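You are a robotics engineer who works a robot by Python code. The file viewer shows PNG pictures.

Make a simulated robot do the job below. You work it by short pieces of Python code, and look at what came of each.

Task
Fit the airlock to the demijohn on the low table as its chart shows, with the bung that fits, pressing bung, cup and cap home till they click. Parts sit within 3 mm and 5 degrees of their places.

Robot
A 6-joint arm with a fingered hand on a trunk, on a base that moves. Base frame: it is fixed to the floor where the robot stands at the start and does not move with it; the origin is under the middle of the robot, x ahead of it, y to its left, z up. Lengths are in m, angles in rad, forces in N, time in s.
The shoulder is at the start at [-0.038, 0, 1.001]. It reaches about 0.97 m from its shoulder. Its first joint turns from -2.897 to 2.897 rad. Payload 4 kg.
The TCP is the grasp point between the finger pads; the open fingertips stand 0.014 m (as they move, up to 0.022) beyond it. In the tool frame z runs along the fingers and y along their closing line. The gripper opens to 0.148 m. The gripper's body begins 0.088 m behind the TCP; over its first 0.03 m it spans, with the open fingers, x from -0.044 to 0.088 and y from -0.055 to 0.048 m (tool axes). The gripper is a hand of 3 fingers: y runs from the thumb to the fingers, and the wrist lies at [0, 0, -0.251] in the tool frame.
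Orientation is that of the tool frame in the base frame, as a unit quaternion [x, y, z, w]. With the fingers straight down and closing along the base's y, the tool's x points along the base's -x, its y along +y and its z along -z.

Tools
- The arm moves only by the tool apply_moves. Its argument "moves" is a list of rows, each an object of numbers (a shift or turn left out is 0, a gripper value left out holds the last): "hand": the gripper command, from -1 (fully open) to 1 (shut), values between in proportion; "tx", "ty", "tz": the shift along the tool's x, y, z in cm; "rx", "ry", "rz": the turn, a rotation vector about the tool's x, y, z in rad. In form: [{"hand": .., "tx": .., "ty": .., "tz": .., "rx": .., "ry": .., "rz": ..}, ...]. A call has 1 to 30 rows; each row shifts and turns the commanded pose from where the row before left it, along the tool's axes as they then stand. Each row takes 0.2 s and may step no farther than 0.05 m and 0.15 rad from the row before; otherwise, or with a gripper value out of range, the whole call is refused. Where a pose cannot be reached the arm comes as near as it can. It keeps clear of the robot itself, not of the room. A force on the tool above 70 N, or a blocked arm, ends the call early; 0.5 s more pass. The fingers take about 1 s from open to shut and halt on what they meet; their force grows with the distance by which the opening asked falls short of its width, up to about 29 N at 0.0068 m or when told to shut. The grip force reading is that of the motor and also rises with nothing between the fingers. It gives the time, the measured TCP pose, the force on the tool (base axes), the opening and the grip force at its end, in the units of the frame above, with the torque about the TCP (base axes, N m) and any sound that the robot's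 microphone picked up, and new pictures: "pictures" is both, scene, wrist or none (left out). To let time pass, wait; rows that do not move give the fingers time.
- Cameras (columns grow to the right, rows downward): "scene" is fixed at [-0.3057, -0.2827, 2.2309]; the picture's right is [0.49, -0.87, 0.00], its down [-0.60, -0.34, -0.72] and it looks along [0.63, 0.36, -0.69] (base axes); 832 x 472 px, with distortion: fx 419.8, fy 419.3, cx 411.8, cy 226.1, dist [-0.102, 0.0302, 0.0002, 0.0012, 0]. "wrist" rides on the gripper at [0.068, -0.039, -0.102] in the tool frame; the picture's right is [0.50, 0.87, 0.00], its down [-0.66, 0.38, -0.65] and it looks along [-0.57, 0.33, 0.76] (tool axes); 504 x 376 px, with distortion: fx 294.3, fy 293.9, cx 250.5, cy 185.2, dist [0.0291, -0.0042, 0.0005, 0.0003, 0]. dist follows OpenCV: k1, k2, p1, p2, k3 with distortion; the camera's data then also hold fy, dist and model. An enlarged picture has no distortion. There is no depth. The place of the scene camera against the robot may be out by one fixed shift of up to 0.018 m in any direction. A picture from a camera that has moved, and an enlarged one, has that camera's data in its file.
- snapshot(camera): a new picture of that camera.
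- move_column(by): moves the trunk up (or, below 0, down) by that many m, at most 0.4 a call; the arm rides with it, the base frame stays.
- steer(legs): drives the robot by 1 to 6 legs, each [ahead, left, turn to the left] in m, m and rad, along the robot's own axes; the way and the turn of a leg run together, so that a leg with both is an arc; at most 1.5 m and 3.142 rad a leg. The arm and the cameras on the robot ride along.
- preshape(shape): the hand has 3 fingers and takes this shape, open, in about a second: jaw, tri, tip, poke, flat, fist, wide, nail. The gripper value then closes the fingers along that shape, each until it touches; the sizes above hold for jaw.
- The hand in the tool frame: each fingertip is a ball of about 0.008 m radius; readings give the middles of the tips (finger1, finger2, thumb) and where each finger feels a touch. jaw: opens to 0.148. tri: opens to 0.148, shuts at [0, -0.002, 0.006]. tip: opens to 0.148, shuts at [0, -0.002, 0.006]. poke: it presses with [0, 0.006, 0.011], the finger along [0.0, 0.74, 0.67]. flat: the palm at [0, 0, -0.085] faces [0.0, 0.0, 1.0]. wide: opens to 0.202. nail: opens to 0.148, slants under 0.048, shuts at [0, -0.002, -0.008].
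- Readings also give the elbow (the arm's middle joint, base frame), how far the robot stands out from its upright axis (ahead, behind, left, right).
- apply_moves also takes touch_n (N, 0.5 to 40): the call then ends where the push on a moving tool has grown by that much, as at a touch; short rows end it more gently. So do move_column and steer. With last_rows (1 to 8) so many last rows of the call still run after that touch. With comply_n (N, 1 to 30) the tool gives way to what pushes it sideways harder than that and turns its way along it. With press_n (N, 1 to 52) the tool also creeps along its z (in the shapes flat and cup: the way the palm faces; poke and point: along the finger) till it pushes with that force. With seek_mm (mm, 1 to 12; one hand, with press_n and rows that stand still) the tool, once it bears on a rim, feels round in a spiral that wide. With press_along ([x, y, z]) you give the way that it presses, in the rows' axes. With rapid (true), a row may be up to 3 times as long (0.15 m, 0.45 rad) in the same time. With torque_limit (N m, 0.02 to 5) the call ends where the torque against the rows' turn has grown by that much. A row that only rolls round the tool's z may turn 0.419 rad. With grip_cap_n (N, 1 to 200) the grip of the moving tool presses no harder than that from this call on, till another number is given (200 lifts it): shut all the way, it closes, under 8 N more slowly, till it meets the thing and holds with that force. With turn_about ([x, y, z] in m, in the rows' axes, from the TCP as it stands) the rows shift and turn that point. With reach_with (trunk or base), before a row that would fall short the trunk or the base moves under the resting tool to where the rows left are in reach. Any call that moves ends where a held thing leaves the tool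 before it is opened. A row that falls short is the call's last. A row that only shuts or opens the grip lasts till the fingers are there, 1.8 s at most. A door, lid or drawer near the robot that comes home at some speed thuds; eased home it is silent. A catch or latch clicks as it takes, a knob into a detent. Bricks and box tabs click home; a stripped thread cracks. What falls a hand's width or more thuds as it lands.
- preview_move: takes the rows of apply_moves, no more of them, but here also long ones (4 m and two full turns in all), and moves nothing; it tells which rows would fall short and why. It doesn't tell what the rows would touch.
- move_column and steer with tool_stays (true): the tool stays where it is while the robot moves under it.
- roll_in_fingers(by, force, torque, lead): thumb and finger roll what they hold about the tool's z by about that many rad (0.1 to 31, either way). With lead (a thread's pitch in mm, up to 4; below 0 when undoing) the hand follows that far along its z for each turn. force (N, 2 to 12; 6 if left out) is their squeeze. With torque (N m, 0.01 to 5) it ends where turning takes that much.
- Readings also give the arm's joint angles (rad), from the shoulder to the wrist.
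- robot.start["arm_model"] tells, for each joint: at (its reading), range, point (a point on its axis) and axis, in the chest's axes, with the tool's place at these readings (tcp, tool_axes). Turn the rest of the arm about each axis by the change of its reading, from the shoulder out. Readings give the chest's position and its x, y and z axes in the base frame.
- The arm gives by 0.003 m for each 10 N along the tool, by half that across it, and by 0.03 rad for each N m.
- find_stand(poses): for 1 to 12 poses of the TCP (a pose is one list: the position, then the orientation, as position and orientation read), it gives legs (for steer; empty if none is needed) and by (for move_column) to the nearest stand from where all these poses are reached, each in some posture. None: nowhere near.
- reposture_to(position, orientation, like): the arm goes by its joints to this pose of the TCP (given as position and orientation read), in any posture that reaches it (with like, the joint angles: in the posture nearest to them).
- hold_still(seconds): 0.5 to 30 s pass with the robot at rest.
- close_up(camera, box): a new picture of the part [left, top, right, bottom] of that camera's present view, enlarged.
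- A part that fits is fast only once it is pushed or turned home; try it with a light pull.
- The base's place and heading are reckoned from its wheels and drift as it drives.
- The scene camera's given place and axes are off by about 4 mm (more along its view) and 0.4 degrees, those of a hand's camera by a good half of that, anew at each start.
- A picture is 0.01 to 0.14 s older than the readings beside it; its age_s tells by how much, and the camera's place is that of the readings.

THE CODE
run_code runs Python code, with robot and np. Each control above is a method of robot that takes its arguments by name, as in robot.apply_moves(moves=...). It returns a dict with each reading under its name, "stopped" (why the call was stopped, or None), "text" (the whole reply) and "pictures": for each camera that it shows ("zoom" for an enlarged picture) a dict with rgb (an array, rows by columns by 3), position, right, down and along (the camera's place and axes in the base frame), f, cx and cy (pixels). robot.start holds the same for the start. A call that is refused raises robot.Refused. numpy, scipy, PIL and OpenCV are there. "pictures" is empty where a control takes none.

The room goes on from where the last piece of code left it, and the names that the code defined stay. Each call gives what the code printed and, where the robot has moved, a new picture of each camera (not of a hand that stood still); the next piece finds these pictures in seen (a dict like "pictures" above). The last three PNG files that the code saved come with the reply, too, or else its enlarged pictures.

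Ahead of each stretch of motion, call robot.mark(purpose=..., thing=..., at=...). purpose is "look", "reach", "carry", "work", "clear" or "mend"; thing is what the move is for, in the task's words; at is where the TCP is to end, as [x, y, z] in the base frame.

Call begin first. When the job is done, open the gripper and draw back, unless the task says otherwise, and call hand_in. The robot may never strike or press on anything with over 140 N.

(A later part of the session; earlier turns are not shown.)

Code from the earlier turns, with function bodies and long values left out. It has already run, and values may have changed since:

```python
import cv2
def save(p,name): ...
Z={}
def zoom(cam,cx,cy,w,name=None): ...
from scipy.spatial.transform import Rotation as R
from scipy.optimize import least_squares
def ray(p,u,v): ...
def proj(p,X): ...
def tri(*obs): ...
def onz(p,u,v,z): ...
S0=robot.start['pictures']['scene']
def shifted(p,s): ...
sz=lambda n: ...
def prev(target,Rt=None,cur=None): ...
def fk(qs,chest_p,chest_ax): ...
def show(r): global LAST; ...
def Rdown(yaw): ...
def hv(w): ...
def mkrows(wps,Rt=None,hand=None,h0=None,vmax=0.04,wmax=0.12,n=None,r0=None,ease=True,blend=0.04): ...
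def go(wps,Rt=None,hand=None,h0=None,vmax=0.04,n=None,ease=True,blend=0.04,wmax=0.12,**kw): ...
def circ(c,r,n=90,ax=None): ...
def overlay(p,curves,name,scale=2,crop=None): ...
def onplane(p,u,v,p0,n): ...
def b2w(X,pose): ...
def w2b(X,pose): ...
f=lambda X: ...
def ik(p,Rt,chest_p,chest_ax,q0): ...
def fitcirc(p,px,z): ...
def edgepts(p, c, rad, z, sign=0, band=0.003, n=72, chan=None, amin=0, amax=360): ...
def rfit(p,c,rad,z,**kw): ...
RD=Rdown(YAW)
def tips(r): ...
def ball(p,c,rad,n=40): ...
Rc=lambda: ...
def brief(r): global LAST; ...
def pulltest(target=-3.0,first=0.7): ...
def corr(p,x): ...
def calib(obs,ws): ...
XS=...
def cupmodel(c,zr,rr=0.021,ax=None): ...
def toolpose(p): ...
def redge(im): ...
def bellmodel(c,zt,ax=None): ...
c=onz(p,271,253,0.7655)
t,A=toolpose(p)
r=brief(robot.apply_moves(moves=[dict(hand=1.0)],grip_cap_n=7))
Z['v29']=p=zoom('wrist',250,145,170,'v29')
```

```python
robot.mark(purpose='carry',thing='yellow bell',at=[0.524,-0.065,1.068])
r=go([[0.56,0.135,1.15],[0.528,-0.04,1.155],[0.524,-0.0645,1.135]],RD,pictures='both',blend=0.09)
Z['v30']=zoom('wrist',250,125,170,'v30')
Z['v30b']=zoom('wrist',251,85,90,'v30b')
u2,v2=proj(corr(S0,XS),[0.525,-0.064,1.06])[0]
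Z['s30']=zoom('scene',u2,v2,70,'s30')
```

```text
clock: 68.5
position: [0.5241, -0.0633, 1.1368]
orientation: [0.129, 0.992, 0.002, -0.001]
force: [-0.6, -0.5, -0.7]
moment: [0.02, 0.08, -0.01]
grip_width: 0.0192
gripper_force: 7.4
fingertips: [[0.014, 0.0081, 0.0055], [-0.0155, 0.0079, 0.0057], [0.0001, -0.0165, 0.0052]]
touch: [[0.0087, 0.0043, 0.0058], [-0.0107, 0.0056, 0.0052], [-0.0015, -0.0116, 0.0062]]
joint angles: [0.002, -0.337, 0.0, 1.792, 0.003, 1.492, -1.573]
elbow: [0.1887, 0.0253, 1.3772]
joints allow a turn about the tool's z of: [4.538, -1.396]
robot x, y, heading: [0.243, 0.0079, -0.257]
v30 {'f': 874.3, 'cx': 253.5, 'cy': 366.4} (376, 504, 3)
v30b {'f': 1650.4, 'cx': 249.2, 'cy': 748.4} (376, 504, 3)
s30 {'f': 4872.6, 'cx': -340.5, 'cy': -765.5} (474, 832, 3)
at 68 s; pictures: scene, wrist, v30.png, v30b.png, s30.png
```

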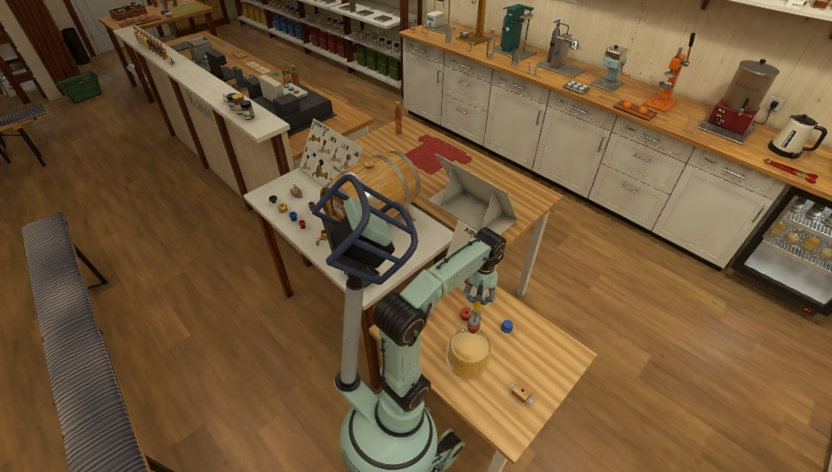

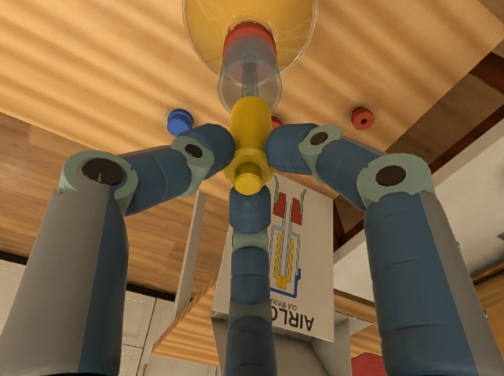

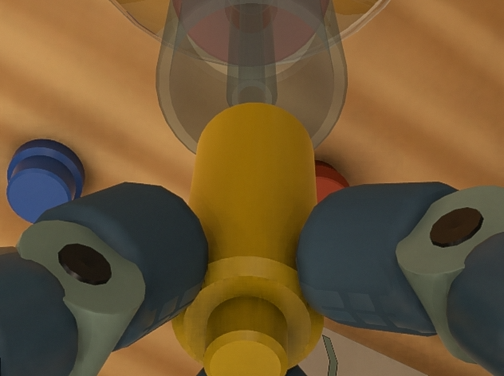

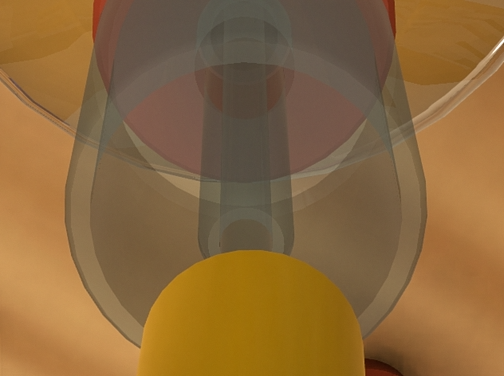

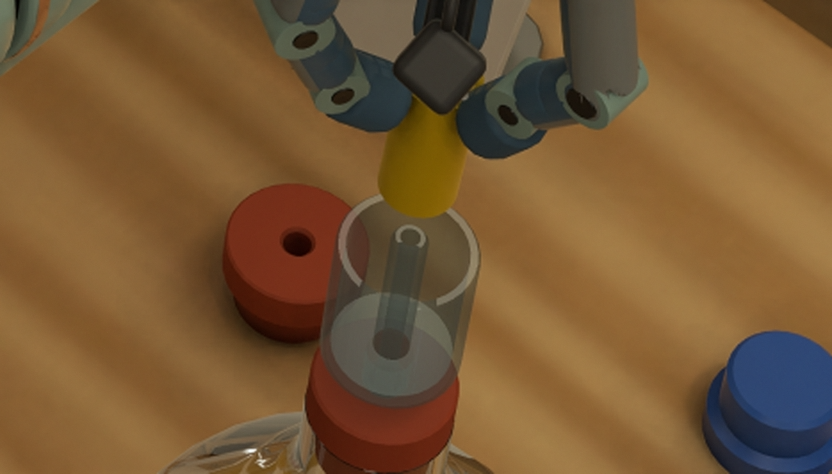

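```python
p=Z['v30b'];t,A=toolpose(p);print(t,A.as_quat())
T=lambda X:A.inv().apply(np.array(X)-t)
rim=[(65,200),(426,212),(70,250),(421,260),(90,298),(400,305),(135,345),(366,342)]
for z in (1.050,1.052,1.054):
    c=fitcirc(p,rim,z);print(z,c,T(np.r_[c[0][:2],z]),'tube',T(onz(p,246,240,z+0.006)))
zb=t[2]-0.0538+0.001
c=fitcirc(p,[(140,350),(365,352),(253,250),(170,285),(336,287),(205,261),(300,261)],zb);print(c,T(np.r_[c[0][:2],zb]))
cb=np.r_[c[0][:2],zb]
ktop=onz(Z['v30'],244,364,t[2]+0.009);print('knob',T(ktop))
c=fitcirc(p,rim,1.052)[0]
overlay(p,cupmodel(c,1.052,c[2])+[circ(cb,0.0115),circ([c[0],c[1],0.986],0.0221)],'o')
```

```text
[ 0.5238 -0.064   1.1356] [ 0.1276  0.9918  0.0021 -0.0013]
1.05 (array([ 0.5256, -0.064 ,  0.0213]), np.float64(0.00025138268091845495)) [-0.002   0.0001  0.0856] tube [-0.0017 -0.0002  0.0796]
1.052 (array([ 0.5248, -0.0642,  0.0211]), np.float64(0.00024870412306554276)) [-0.0012 -0.0003  0.0836] tube [-0.0009 -0.0006  0.0776]
1.054 (array([ 0.5239, -0.0644,  0.0209]), np.float64(0.00024602556525786523)) [-0.0005 -0.0007  0.0816] tube [-0.0002 -0.001   0.0756]
(array([ 0.526 , -0.0634,  0.0115]), np.float64(0.00013330411427554117)) [-0.0021  0.0009  0.0528]
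knob [-0.0023 -0.0009 -0.009 ]
at 68 s; pictures: o.png
```

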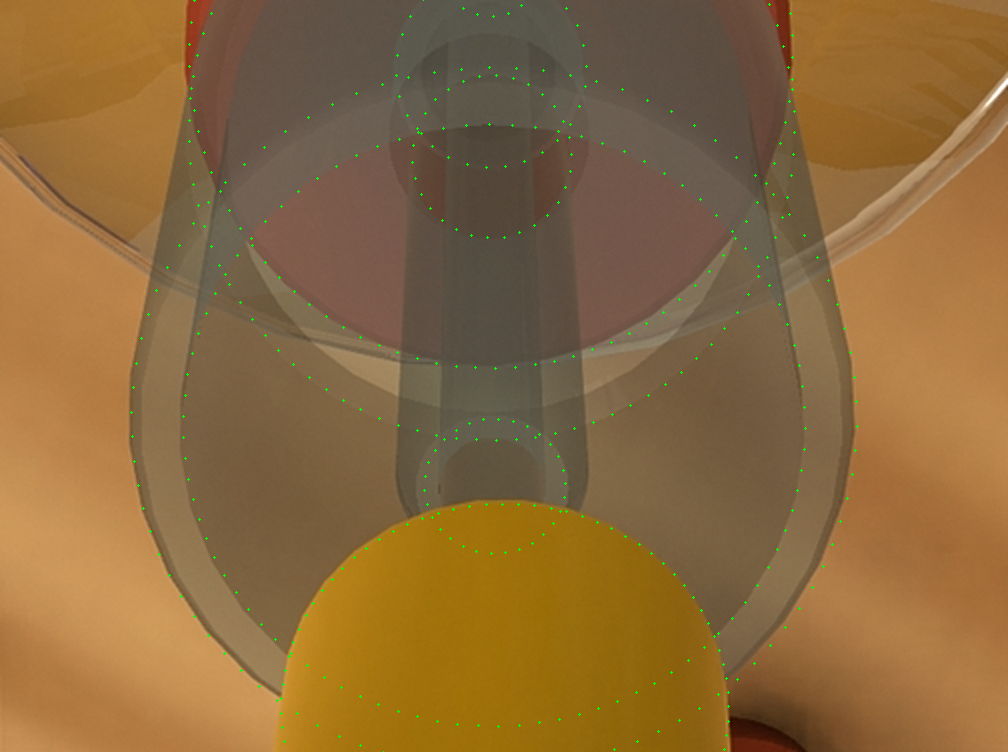

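```python
rows=[dict(tx=0.06,ty=-0.06,tz=0.8),dict(tx=0.04,ty=-0.03,tz=0.8)]+[dict(tz=0.5)]*9+[dict(ty=0.03,tz=0.4),dict(tz=0.25)]
r=brief(robot.apply_moves(moves=rows,touch_n=3))
Z['v31']=zoom('wrist',250,145,170,'v31')
Z['s31']=zoom('scene',u2,v2,70,'s31')
```

```text
{'stopped': None, 'position': [0.5229, -0.0653, 1.0681], 'orientation': [0.128, 0.992, 0.001, 0.001], 'force': [-0.4, 1.0, 0.9], 'grip_width': 0.0193}
v31 {'f': 874.6, 'cx': 253.5, 'cy': 307.2} (376, 504, 3)
s31 {'f': 4872.6, 'cx': -340.5, 'cy': -765.5} (474, 832, 3)
at 72 s; pictures: scene, wrist, v31.png, s31.png
```

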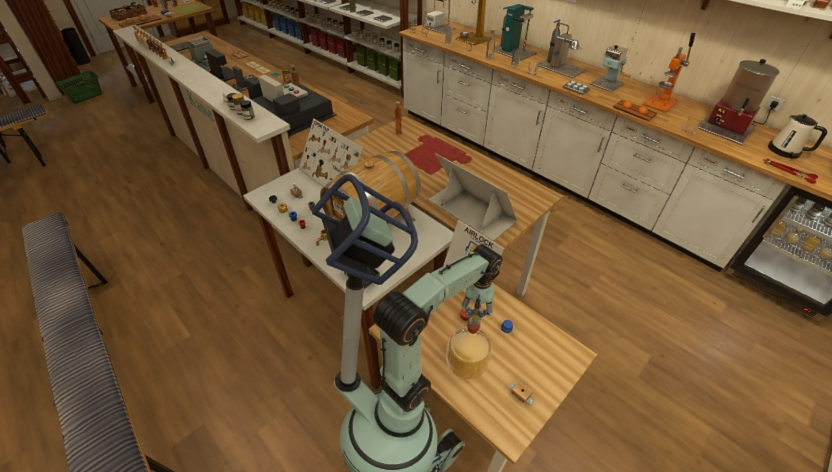

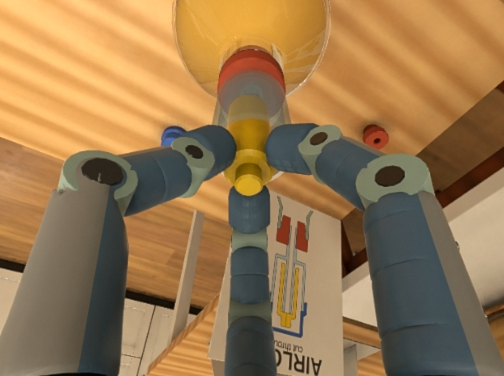

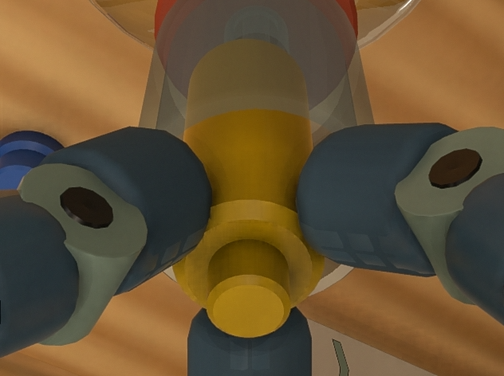

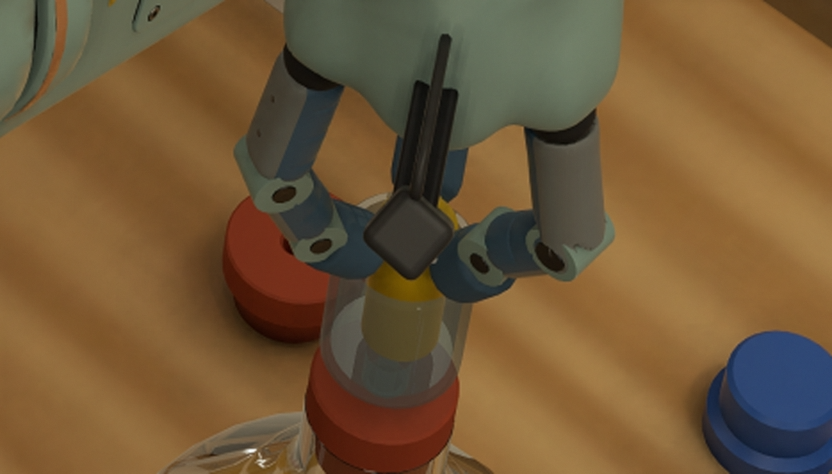

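```python
robot.mark(purpose='clear',thing='yellow bell',at=[0.523,-0.065,1.10])
r=brief(robot.apply_moves(moves=[dict(hand=hv(0.025)),dict(hand=hv(0.030),tz=-0.1),dict(hand=hv(0.036),tz=-0.5),dict(hand=hv(0.044),tz=-1.4),dict(hand=hv(0.052),tz=-1.4)],grip_cap_n=200))
Z['v32']=zoom('wrist',250,125,150,'v32')
Z['s32']=zoom('scene',u2,v2,70,'s32')
```

```text
{'stopped': None, 'position': [0.5221, -0.0653, 1.1033], 'orientation': [0.128, 0.992, 0.001, 0.001], 'force': [-0.4, -0.4, -0.2], 'grip_width': 0.0519}
v32 {'f': 990.6, 'cx': 253.5, 'cy': 390.3} (376, 504, 3)
s32 {'f': 4872.6, 'cx': -340.5, 'cy': -765.5} (474, 832, 3)
at 74 s; pictures: scene, wrist, v32.png, s32.png
```

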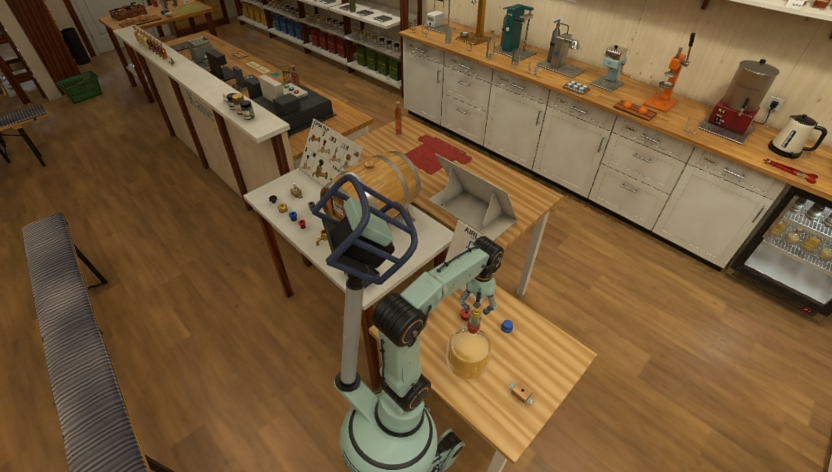

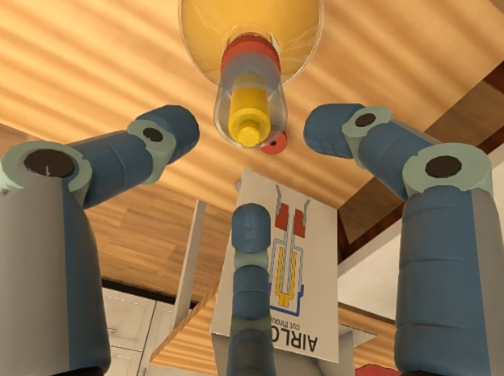

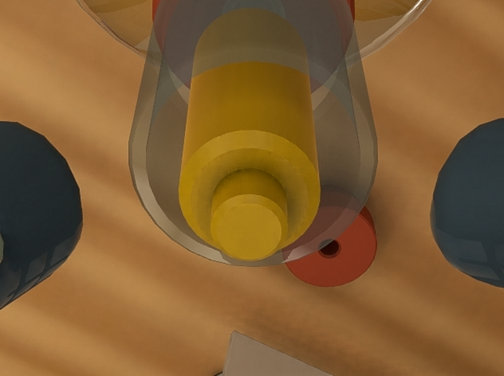

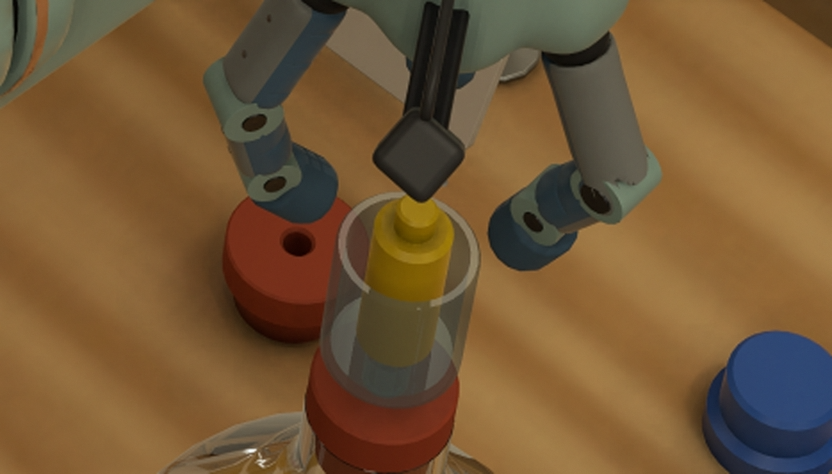

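```python
p=Z['v32']
rim=[(129,160),(379,152),(137,200),(371,195),(170,243),(335,243),(250,266)]
for z in (1.052,1.054): print(z,fitcirc(p,rim,z))
for z in (1.069,1.072,1.075):
    print(z,onz(p,246,229,z),fitcirc(p,[(178,190),(320,190),(249,130),(200,147),(298,147)],z-0.011),fitcirc(p,[(196,50),(305,50),(250,8),(213,21),(288,21)],z-0.062))
robot.mark(purpose='reach',thing='blue cap',at=[0.761,-0.143,0.735])
r=go([[0.60,-0.09,1.135],[0.755,-0.141,1.04],[0.760,-0.1435,0.79]],RD,hand=hv(0.068),h0=hv(0.052),pictures='both',blend=0.07)
Z['v33']=zoom('wrist',250,115,170,'v33')
```

```text
1.052 (array([ 0.525 , -0.0636,  0.0213]), np.float64(0.0005870189663450993))
1.054 (array([ 0.5239, -0.0639,  0.0211]), np.float64(0.0005793254016113261))
1.069 [ 0.5276 -0.0641  1.069 ] (array([ 0.5278, -0.0635,  0.0119]), np.float64(3.343904739398253e-05)) (array([ 0.5264, -0.0638,  0.0115]), np.float64(0.00010124333074215328))
1.072 [ 0.5258 -0.0645  1.072 ] (array([ 0.5261, -0.064 ,  0.0116]), np.float64(3.275475583613269e-05)) (array([ 0.5252, -0.0642,  0.0113]), np.float64(9.970623577953974e-05))
1.075 [ 0.524 -0.065  1.075] (array([ 0.5244, -0.0644,  0.0114]), np.float64(3.2070464275883726e-05)) (array([ 0.524 , -0.0645,  0.0111]), np.float64(9.8169140819988e-05))
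clock: 77.3
position: [0.7596, -0.1421, 0.7881]
orientation: [0.128, 0.992, 0.001, 0.0]
force: [-1.1, -0.2, -0.2]
moment: [-0.02, 0.02, 0.0]
grip_width: 0.0671
gripper_force: 0.1
fingertips: [[0.0361, 0.0209, 0.0064], [-0.0365, 0.0209, 0.0053], [0.0004, -0.0415, 0.0055]]
joint angles: [0.028, 0.597, 0.0, 1.489, 0.009, 0.859, -1.604]
elbow: [0.4855, -0.0627, 1.2358]
joints allow a turn about the tool's z of: [4.538, -1.396]
robot x, y, heading: [0.243, 0.0079, -0.257]
v33 {'f': 874.3, 'cx': 253.5, 'cy': 395.9} (376, 504, 3)
at 77 s; pictures: scene, wrist, v33.png
```

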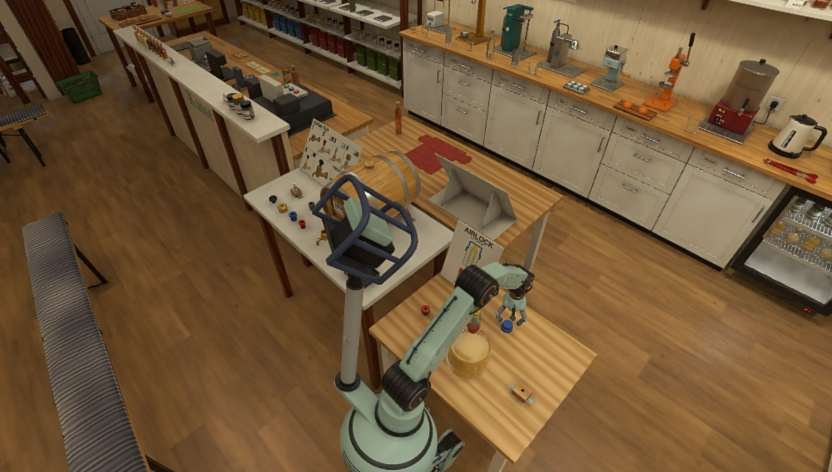

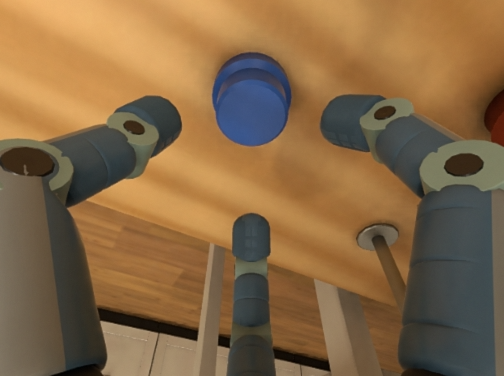

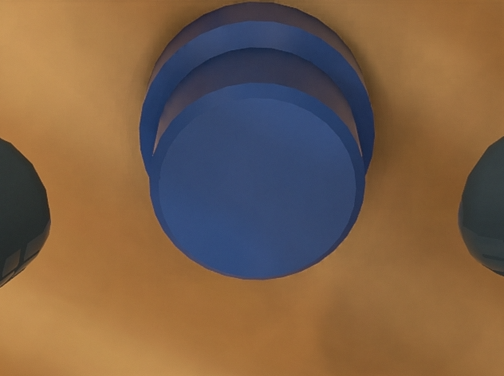

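```python
p=Z['v33'];t,A=toolpose(p);print(t,A.as_quat())
def capmodel(c,zt,ax=None):
    ax=ax or R.identity();o=np.r_[c[:2],zt]
    return [circ(o+ax.apply([0,0,dz]),q,n=n,ax=ax) for dz,q,n in [(0,0.019,70),(-0.002,0.021,70),(-0.0205,0.021,70),(-0.023,0.0248,70),(-0.035,0.0248,70)]]
top=[(159,190),(356,190),(257,98),(257,279),(187,125),(328,125),(188,255),(327,255)]
for z in (0.735,0.7375,0.74):
    c=fitcirc(p,top,z);print(z,c,A.inv().apply(np.r_[c[0][:2],z]-t))
print(tri((p,257.5,186),(Z['v3a'],351,138)))
c=fitcirc(p,top,0.7375)[0]
overlay(p,capmodel(c,0.7375),'o')
```

```text
[ 0.7609 -0.1423  0.7877] [ 0.1275  0.9918 -0.0005  0.0004]
0.735 (array([ 0.7644, -0.1412,  0.0194]), np.float64(0.0002142806874515131)) [-0.0031  0.002   0.0527]
0.7375 (array([ 0.7631, -0.1416,  0.0191]), np.float64(0.00021081784473801768)) [-0.002   0.0013  0.0502]
0.74 (array([ 0.7619, -0.142 ,  0.0188]), np.float64(0.00020735500205164986)) [-0.0008  0.0007  0.0477]
(array([ 0.7603, -0.1424,  0.7393]), [0.0, 0.0])
at 77 s; pictures: o.png
```

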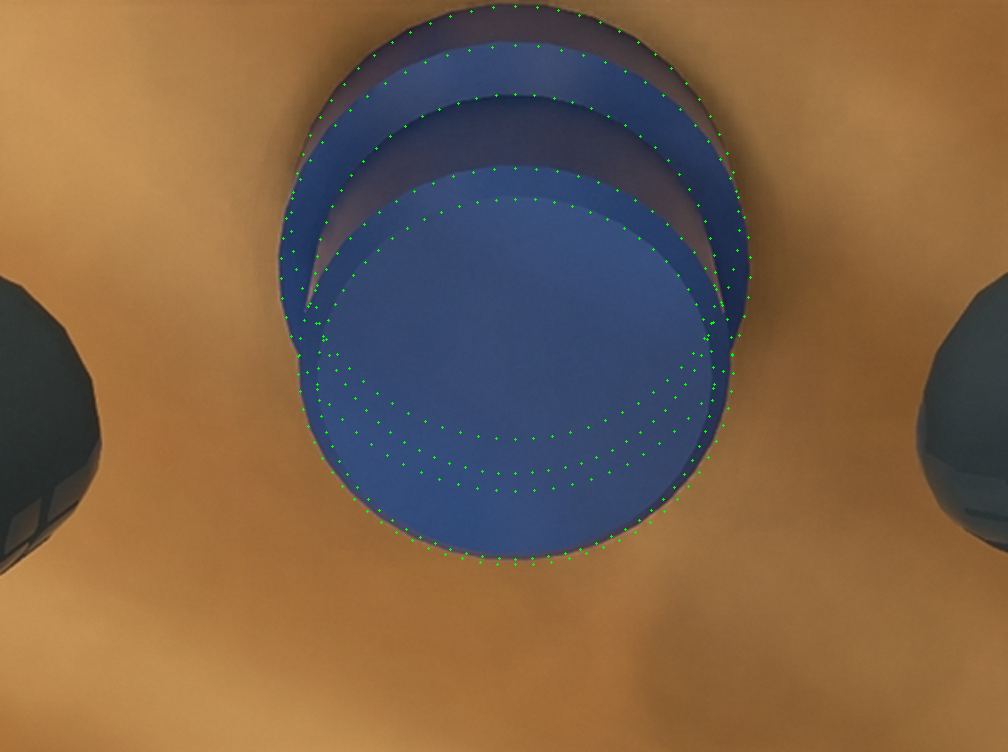

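```python
r=brief(robot.apply_moves(moves=[dict(tx=-0.02,ty=0.02,tz=1.2,hand=hv(0.065)),dict(tx=-0.02,ty=0.03,tz=2.0,hand=hv(0.061)),dict(tz=1.55,hand=hv(0.057)),dict(tz=0.8)]))
Z['v34']=p=zoom('wrist',250,160,170,'v34')
t,A=toolpose(p)
overlay(p,capmodel(t+A.apply([-0.0015,0.0007,0]),0.7375),'o')
print(r['elbow'])
r=brief(robot.apply_moves(moves=[dict(hand=hv(0.046)),dict(hand=hv(0.039)),dict(hand=1.0)]))
print(r['fingertips'],r.get('touch'),r['gripper_force'])
Z['v35']=p=zoom('wrist',250,160,170,'v35')
```

```text
{'stopped': None, 'position': [0.7625, -0.1429, 0.7334], 'orientation': [0.128, 0.992, 0.001, 0.0], 'force': [0.4, -0.7, -0.8], 'grip_width': 0.056}
v34 {'f': 874.0, 'cx': 253.3, 'cy': 262.7} (376, 504, 3)
[0.5067, -0.0656, 1.2059]
{'stopped': None, 'position': [0.7625, -0.1429, 0.7338], 'orientation': [0.128, 0.992, 0.001, 0.001], 'force': [0.0, 0.7, 0.6], 'mean force': [-0.01, 0.02, -0.06], 'grip_width': 0.0423}
[[0.0208, 0.0123, 0.0046], [-0.0213, 0.0134, 0.0042], [-0.0005, -0.026, 0.0045]] [[0.018, 0.0094, 0.0041], [-0.0181, 0.0109, 0.0036], [-0.0012, -0.0217, 0.0041]] 29.1
v35 {'f': 874.0, 'cx': 253.3, 'cy': 262.7} (376, 504, 3)
at 80 s; pictures: scene, wrist, v34.png, o.png, v35.png
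```

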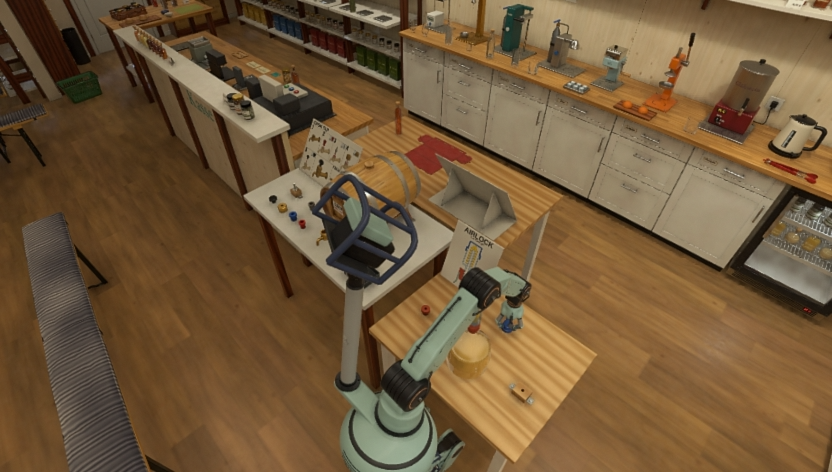

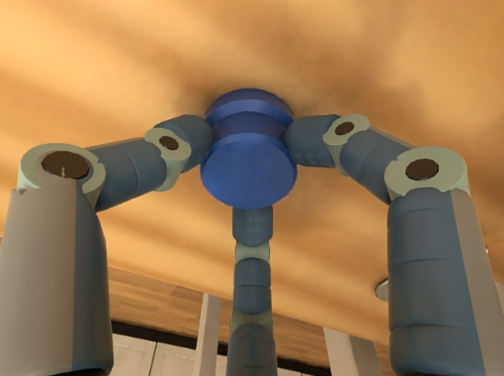

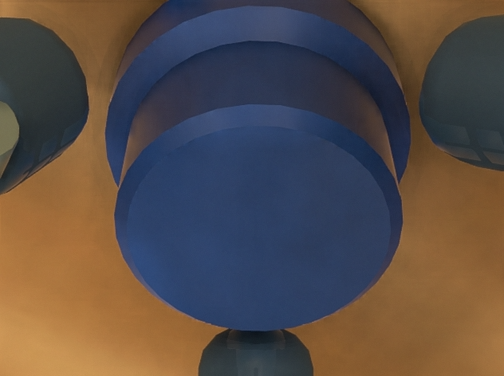

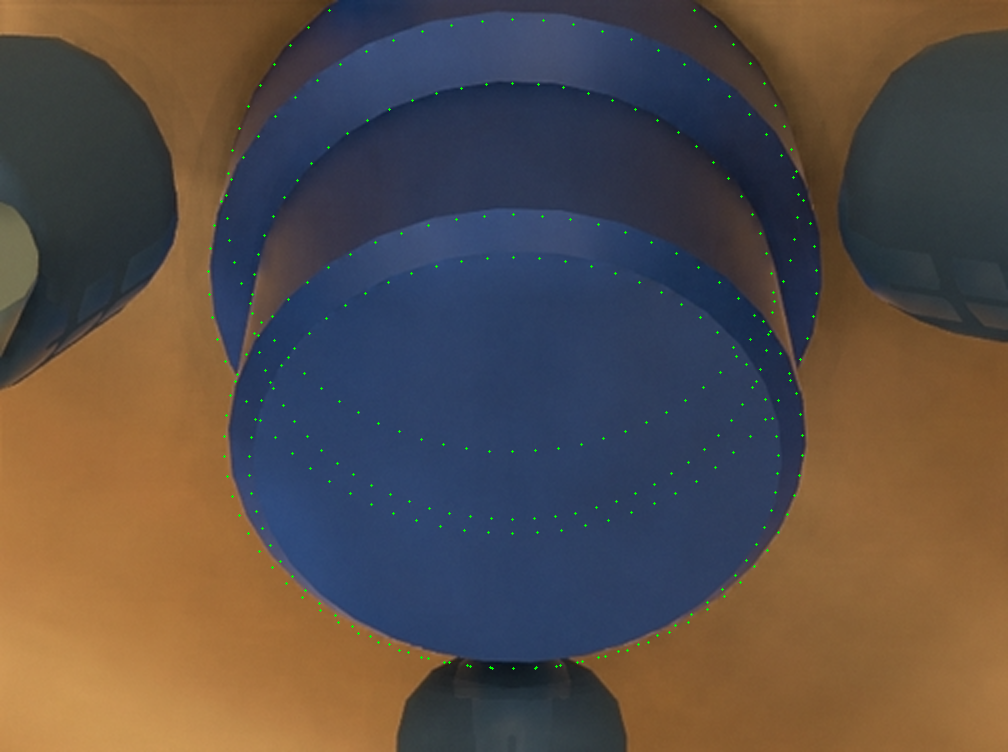

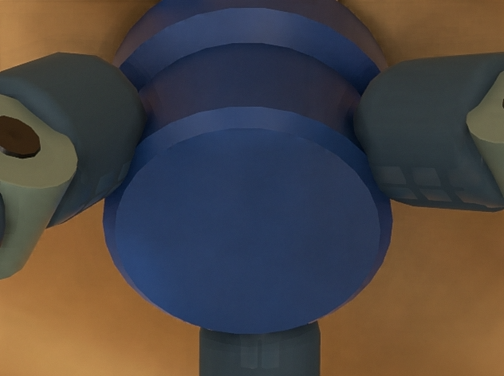

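```python
robot.mark(purpose='carry',thing='blue cap',at=[0.524,-0.064,1.073])
r=go([[0.758,-0.141,1.10],[0.60,-0.088,1.165],[0.524,-0.0635,1.14]],RD,pictures='both',blend=0.09)
Z['v36']=zoom('wrist',250,140,190,'v36')
Z['v36b']=zoom('wrist',251,70,110,'v36b')
Z['s36']=zoom('scene',u2,v2,70,'s36')
```

```text
clock: 83.5
position: [0.5232, -0.0605, 1.1405]
orientation: [0.127, 0.992, -0.002, -0.001]
force: [0.4, 0.2, -0.1]
moment: [-0.02, -0.02, 0.04]
grip_width: 0.0423
gripper_force: 29.0
fingertips: [[0.02, 0.011, 0.0039], [-0.0219, 0.0117, 0.0046], [-0.0004, -0.0271, 0.0046]]
touch: [[0.016, 0.0086, 0.0044], [-0.0193, 0.0093, 0.0044], [-0.0004, -0.0232, 0.0036]]
joint angles: [-0.016, -0.342, 0.0, 1.782, -0.009, 1.504, -1.555]
elbow: [0.1883, 0.0221, 1.3743]
joints allow a turn about the tool's z of: [4.538, -1.396]
robot x, y, heading: [0.243, 0.0079, -0.257]
v36 {'f': 782.4, 'cx': 253.3, 'cy': 307.9} (376, 504, 3)
v36b {'f': 1351.9, 'cx': 249.7, 'cy': 715.1} (376, 504, 3)
s36 {'f': 4872.6, 'cx': -340.5, 'cy': -765.5} (474, 832, 3)
at 83 s; pictures: scene, wrist, v36.png, v36b.png, s36.png
```

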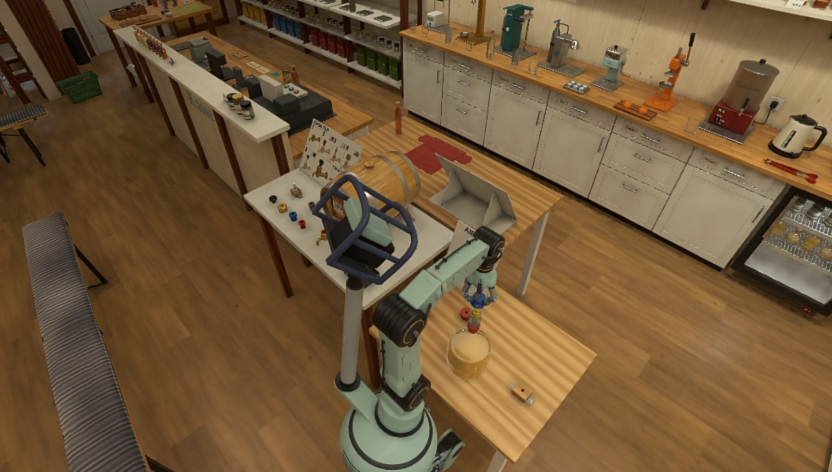

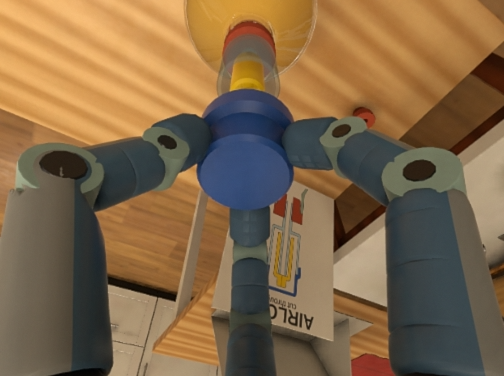

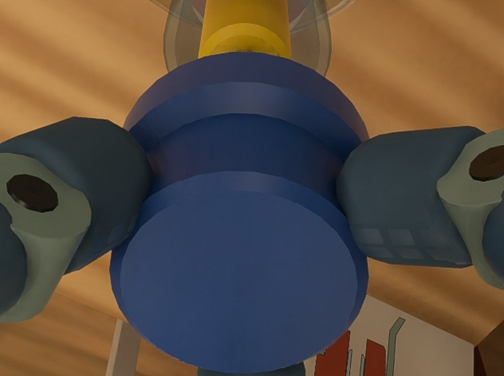

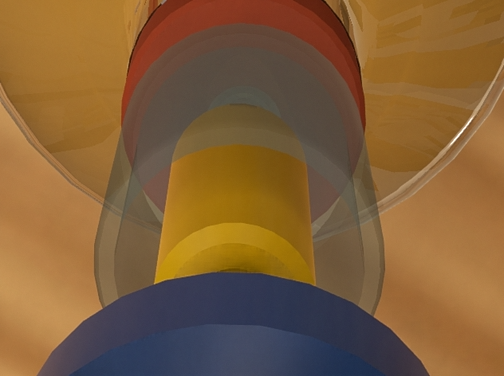

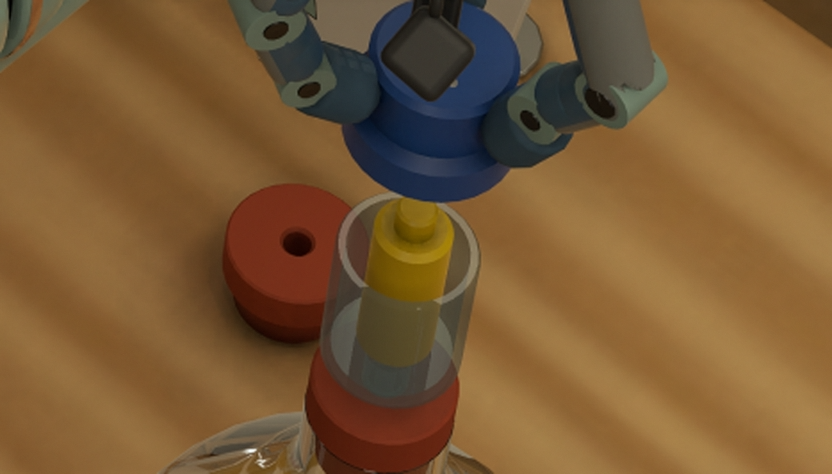

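```python
def modelfit(p,o0,circles,fit_tilt=True,fit_z=True,bandpx=5,iters=4,ax0=None):
    # circles: (dz,radius,amin,amax) with angles in base frame, degrees
    im=cv2.GaussianBlur(p['rgb'].astype(np.float32),(0,0),0.9)
    x=np.r_[o0,0,0] if ax0 is None else np.r_[o0,ax0]
    def pts(x,da=0,dr=0):
        ax=R.from_rotvec([x[3],x[4],0]);L=[]
        for dz,q,a0,a1 in circles:
            a=np.radians(np.arange(a0,a1,3.))+da
            L.append(x[:3]+ax.apply(np.c_[(q+dr)*np.cos(a),(q+dr)*np.sin(a),np.full(len(a),dz)]))
        return proj(p,np.vstack(L))
    for it in range(iters):
        uv=pts(x);tg=pts(x,da=0.01)-uv;nn=np.c_[tg[:,1],-tg[:,0]];nn/=np.linalg.norm(nn,axis=1)[:,None]
        b=bandpx if it<2 else 2.5
        s=np.arange(-b,b+.01,0.25)
        G=(uv[:,None]+nn[:,None]*s[None,:,None]).astype(np.float32)
        Sm=cv2.remap(im,G[...,0].copy(),G[...,1].copy(),cv2.INTER_CUBIC,borderMode=cv2.BORDER_REPLICATE)
        g=np.linalg.norm(np.gradient(cv2.GaussianBlur(Sm,(5,1),1),axis=1),axis=2);k=g.argmax(1)
        ok=(k>0)&(k<len(s)-1)&(uv>2).all(1)&(uv[:,0]<im.shape[1]-3)&(uv[:,1]<im.shape[0]-3)
        E=uv+nn*s[k][:,None]
        f=lambda y:np.r_[((pts(y)-E)*nn).sum(1)[ok],(0 if fit_tilt else 1e5)*y[3:],(0 if fit_z else 1e6)*(y[2]-o0[2])]
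        sol=least_squares(f,x,loss='soft_l1',f_scale=0.5,x_scale=[.001,.001,.001,.01,.01]);x=sol.x
    return x,float(np.median(np.abs(sol.fun))),int(ok.sum())
NEAR=195
capc=[(0,0.019,0,360),(-0.002,0.021,NEAR-85,NEAR+85),(-0.0205,0.021,NEAR-40,NEAR+40),(-0.023,0.0248,NEAR-45,NEAR+45),(-0.035,0.0248,NEAR-45,NEAR+45)]
def capfit(p,uvtop):
    t,A=toolpose(p);o=onz(p,*uvtop,t[2]+0.004)
    x,e,n=modelfit(p,o,capc)
    ax=R.from_rotvec([x[3],x[4],0]);bot=x[:3]+ax.apply([0,0,-0.035])
    print('cap top',x[:3],'tilt',np.degrees(x[3:]),e,n,'in tool: top',A.inv().apply(x[:3]-t),'bottom',A.inv().apply(bot-t))
    return x,bot
xa,_=capfit(Z['v33'] if False else Z['v34'],(258,216))
xb,_=capfit(Z['v35'],(248,218))
xc,bot=capfit(Z['v36'],(240,270))
p=Z['v36b'];t,A=toolpose(p);print('tool',t,A.as_quat())
cupc=[(0,0.021,NEAR+75,NEAR+110),(0,0.021,NEAR-110,NEAR-75),(0,0.018,NEAR-30,NEAR+30),(-0.067,0.0222,NEAR-85,NEAR+85),(-0.052,0.0200,NEAR-50,NEAR+50),(-0.082,0.0222,NEAR-60,NEAR+60)]
for z in (1.052,1.054):
    c=fitcirc(p,[(94,262),(385,266),(100,300),(378,305)],z);print(c)
    x,e,n=modelfit(p,np.r_[0.5248,-0.0637,z],cupc[:3],fit_tilt=False,fit_z=False,bandpx=8);print(x,e,n,A.inv().apply(x[:3]-t))
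overlay(p,cupmodel(x,x[2])+[circ([x[0],x[1],x[2]-0.067],0.0222)],'o')
overlay(Z['v36'],capmodel(xc,xc[2],R.from_rotvec([xc[3],xc[4],0])),'o2')
```

```text
cap top [ 0.7576 -0.1421  0.7394] tilt [-1.1943  4.5102] 1.0627589307842913 211 in tool: top [ 0.0036 -0.002  -0.0065] bottom [ 0.006  -0.0034  0.0283]
cap top [ 0.7591 -0.1433  0.7384] tilt [-0.3587  3.1966] 1.1322056175564201 213 in tool: top [ 0.0017 -0.0026 -0.0053] bottom [ 0.0035 -0.0033  0.0297]
cap top [ 0.5217 -0.0642  1.146 ] tilt [-0.6234  2.912 ] 1.041321248200619 264 in tool: top [ 0.0008 -0.0036 -0.0057] bottom [ 0.0023 -0.0042  0.0293]
tool [ 0.5233 -0.0609  1.1403] [ 0.1276  0.9918 -0.003  -0.0014]
(array([ 0.5245, -0.0632,  0.021 ]), np.float64(2.1841619152855596e-06))
[ 0.5248 -0.0632  1.052  -0.      0.    ] 0.26219385222067654 44 [-0.0022 -0.0013  0.0883]
(array([ 0.5237, -0.0634,  0.0208]), np.float64(2.1612551282870762e-06))
[ 0.5242 -0.0633  1.054   0.      0.    ] 0.485044869973641 44 [-0.0016 -0.0015  0.0863]
at 83 s; pictures: o.png, o2.png
```

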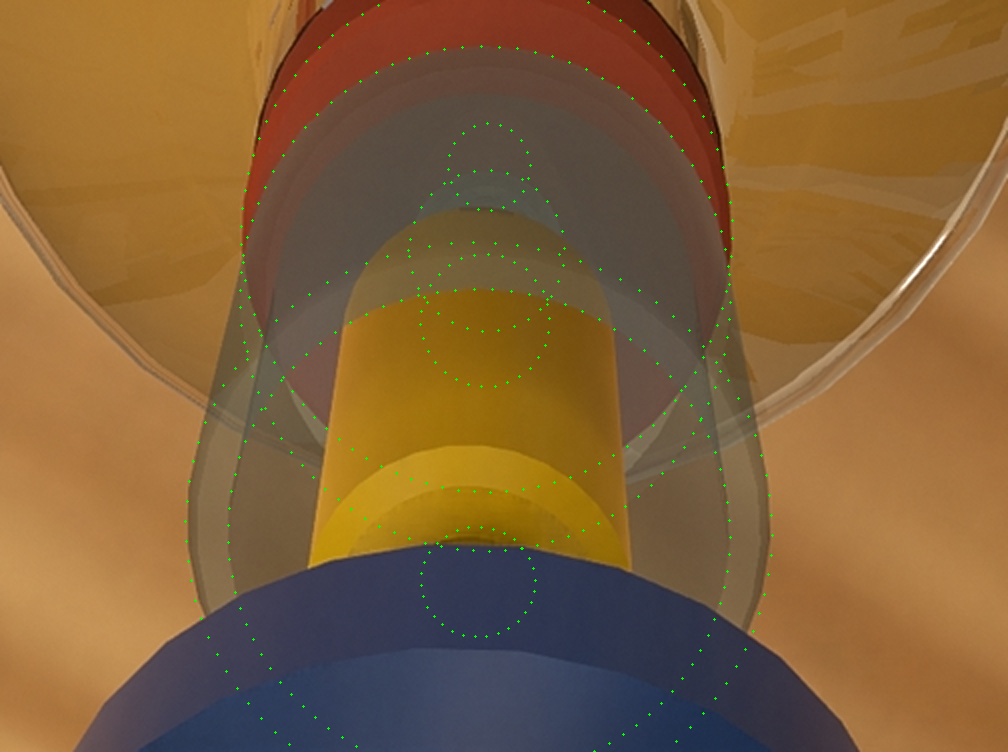

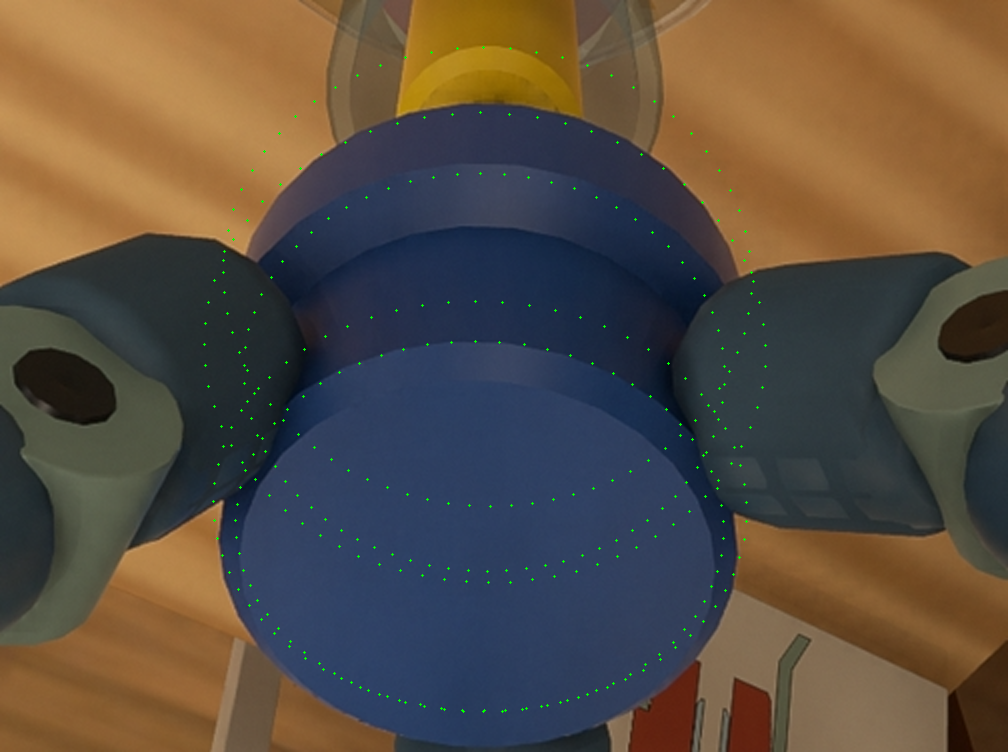

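```python
def capfit2(p,pts):
    t,A=toolpose(p);z=t[2]+0.0042;c=fitcirc(p,pts,z);o=np.r_[c[0][:2],z]
    x,e,n=modelfit(p,o,capc,bandpx=5)
    ax=R.from_rotvec([x[3],x[4],0]);bot=x[:3]+ax.apply([0,0,-0.035])
    print(c[0][2].round(4),'cap top',x[:3],'tilt',np.degrees(x[3:]),round(e,2),n,'in tool: top',A.inv().apply(x[:3]-t),'bottom',A.inv().apply(bot-t))
    return x,bot
xa,_=capfit2(Z['v34'],[(127,228),(390,226),(258,126),(259,331)])
xb,_=capfit2(Z['v35'],[(116,230),(380,228),(248,128),(248,333)])
xc,bot=capfit2(Z['v36'],[(121,280),(357,280),(241,191),(240,372)])
overlay(Z['v36'],capmodel(xc,xc[2],R.from_rotvec([xc[3],xc[4],0])),'o2')
```

```text
0.0189 cap top [ 0.7629 -0.1406  0.737 ] tilt [-0.0374  0.245 ] 0.28 240 in tool: top [-0.0012  0.0009 -0.0041] bottom [-0.0011  0.0008  0.0309]
0.019 cap top [ 0.7631 -0.1422  0.738 ] tilt [0.4417 0.2237] 0.39 241 in tool: top [-0.0019 -0.0006 -0.0049] bottom [-0.0017 -0.0004  0.0301]
0.0189 cap top [ 0.5257 -0.0634  1.1455] tilt [0.6918 0.8073] 0.31 260 in tool: top [-0.0029 -0.0018 -0.0052] bottom [-0.0024 -0.0013  0.0298]
at 83 s; pictures: o2.png
```

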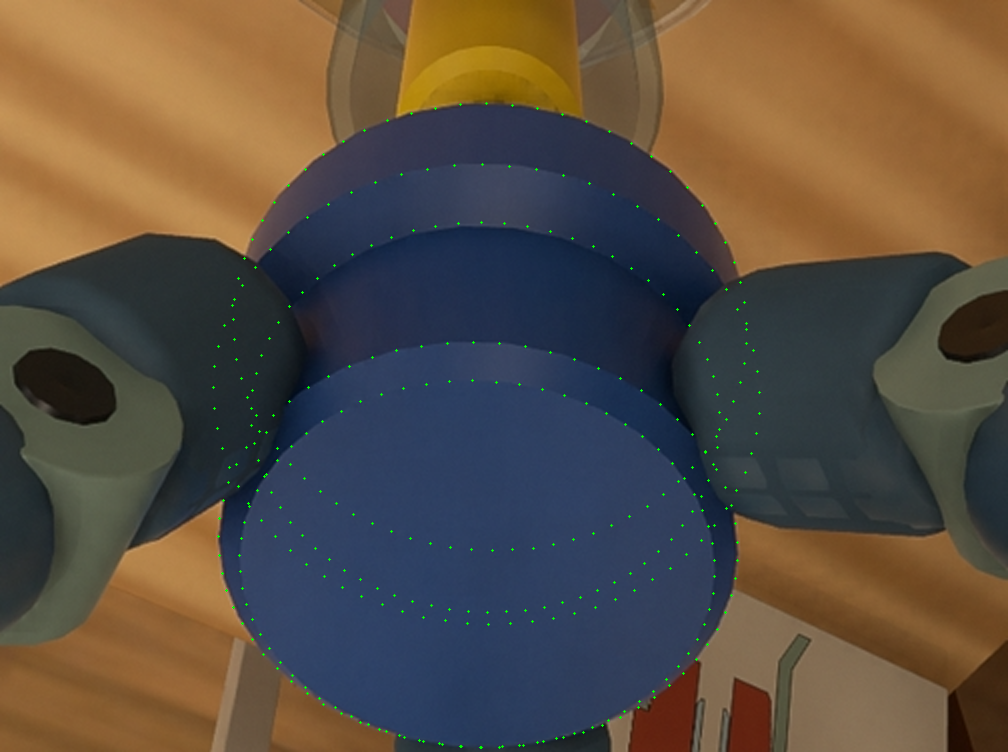

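```python
t,A=toolpose(Z['v36'])
b=A.inv().apply(bot-t)
An=R.from_rotvec([-xc[3]*0.9,-(xc[4]-0.003),0])*A
tgt=np.array([0.5245,-0.0632,1.058])-An.apply(b)
print(tgt,An.as_quat())
rows=mkrows([tgt],An,vmax=0.018,r0=dict(position=t,orientation=A.as_quat()))
r=brief(robot.apply_moves(moves=rows))
Z['v37']=zoom('wrist',250,140,190,'v37')
Z['v37b']=zoom('wrist',251,75,110,'v37b')
Z['s37']=zoom('scene',u2,v2,70,'s37')
t,A=toolpose(Z['v37']);top=A.apply([-0.0029,-0.0018,-0.0052])+t
xd,e,n=modelfit(Z['v37'],top,capc,bandpx=6)
ax=R.from_rotvec([xd[3],xd[4],0]);bot=xd[:3]+ax.apply([0,0,-0.035]);print(xd[:3],np.degrees(xd[3:]),e,'bottom',bot)
```

```text
[ 0.5223 -0.0608  1.0877] [ 0.1276  0.9918 -0.0077  0.0048]
{'stopped': None, 'position': [0.5229, -0.0609, 1.0889], 'orientation': [0.127, 0.992, -0.006, 0.005], 'force': [-0.5, 0.3, 0.2], 'grip_width': 0.0427}
v37 {'f': 782.4, 'cx': 253.3, 'cy': 307.9} (376, 504, 3)
v37b {'f': 1351.9, 'cx': 249.7, 'cy': 692.5} (376, 504, 3)
s37 {'f': 4872.6, 'cx': -340.5, 'cy': -765.5} (474, 832, 3)
[ 0.5256 -0.0629  1.093 ] [-0.0015  0.1077] 0.4692271197177689 bottom [ 0.5255 -0.0629  1.058 ]
at 85 s; pictures: scene, wrist, v37.png, v37b.png, s37.png
```

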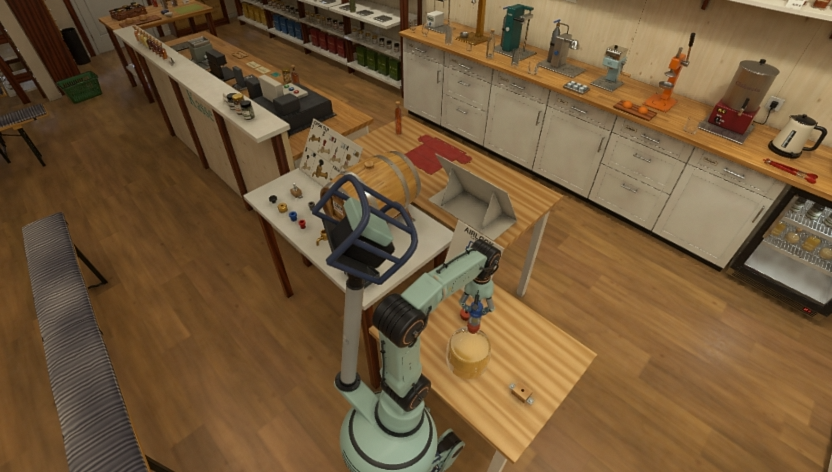

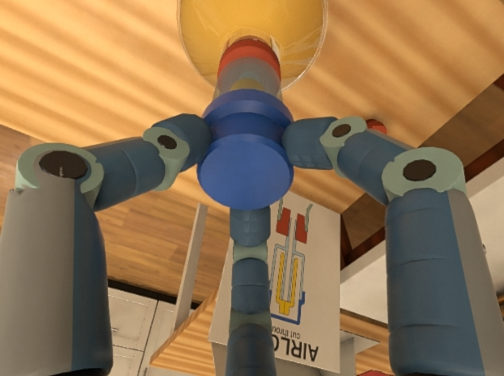

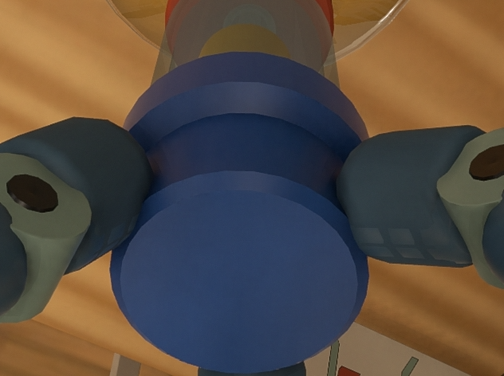

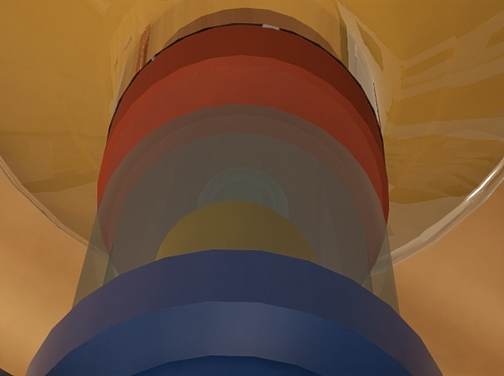

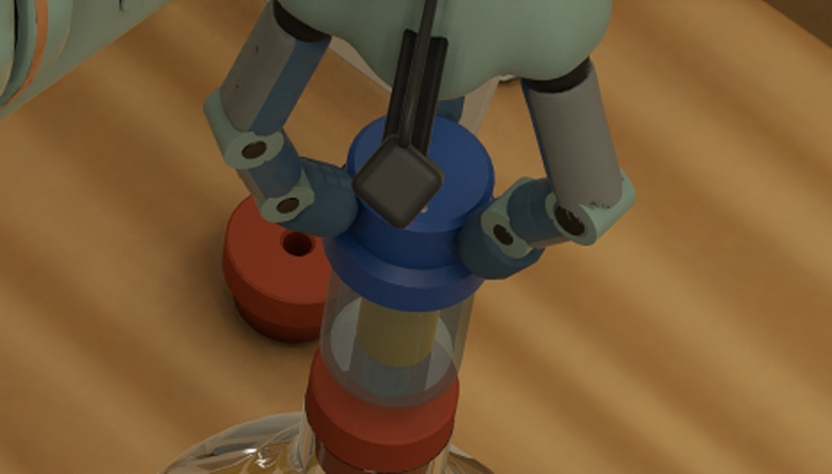

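```python
bc=[(-0.001,0.0222,NEAR-80,NEAR+80),(-0.016,0.0222,NEAR-60,NEAR+60)]
for k in ('v36b','v37b'):
    for z in (0.986,0.988):
        x,e,n=modelfit(Z[k],np.r_[0.5245,-0.0634,z],bc,fit_tilt=False,fit_z=False,bandpx=9);print(k,x[:3],round(e,2),n)
    x,e,n=modelfit(Z[k],np.r_[0.5245,-0.0634,0.987],bc,fit_tilt=False,fit_z=True,bandpx=9);print(k,'free',x[:3],round(e,2),n)
overlay(Z['v37b'],[circ(x[:3]+[0,0,-0.001],0.0222),circ(x[:3]+[0,0,-0.016],0.0222),circ(x[:3]+[0,0,0.066],0.021),circ(bot,0.0248)],'o')
```

```text
v36b [ 0.5245 -0.0633  0.986 ] 0.51 49
v36b [ 0.5241 -0.0633  0.988 ] 0.53 50
v36b free [ 0.5238 -0.0634  0.9899] 0.81 51
v37b [ 0.5253 -0.0636  0.986 ] 1.15 94
v37b [ 0.5248 -0.0636  0.988 ] 1.03 94
v37b free [ 0.5244 -0.0637  0.9896] 1.04 94
at 85 s; pictures: o.png
```

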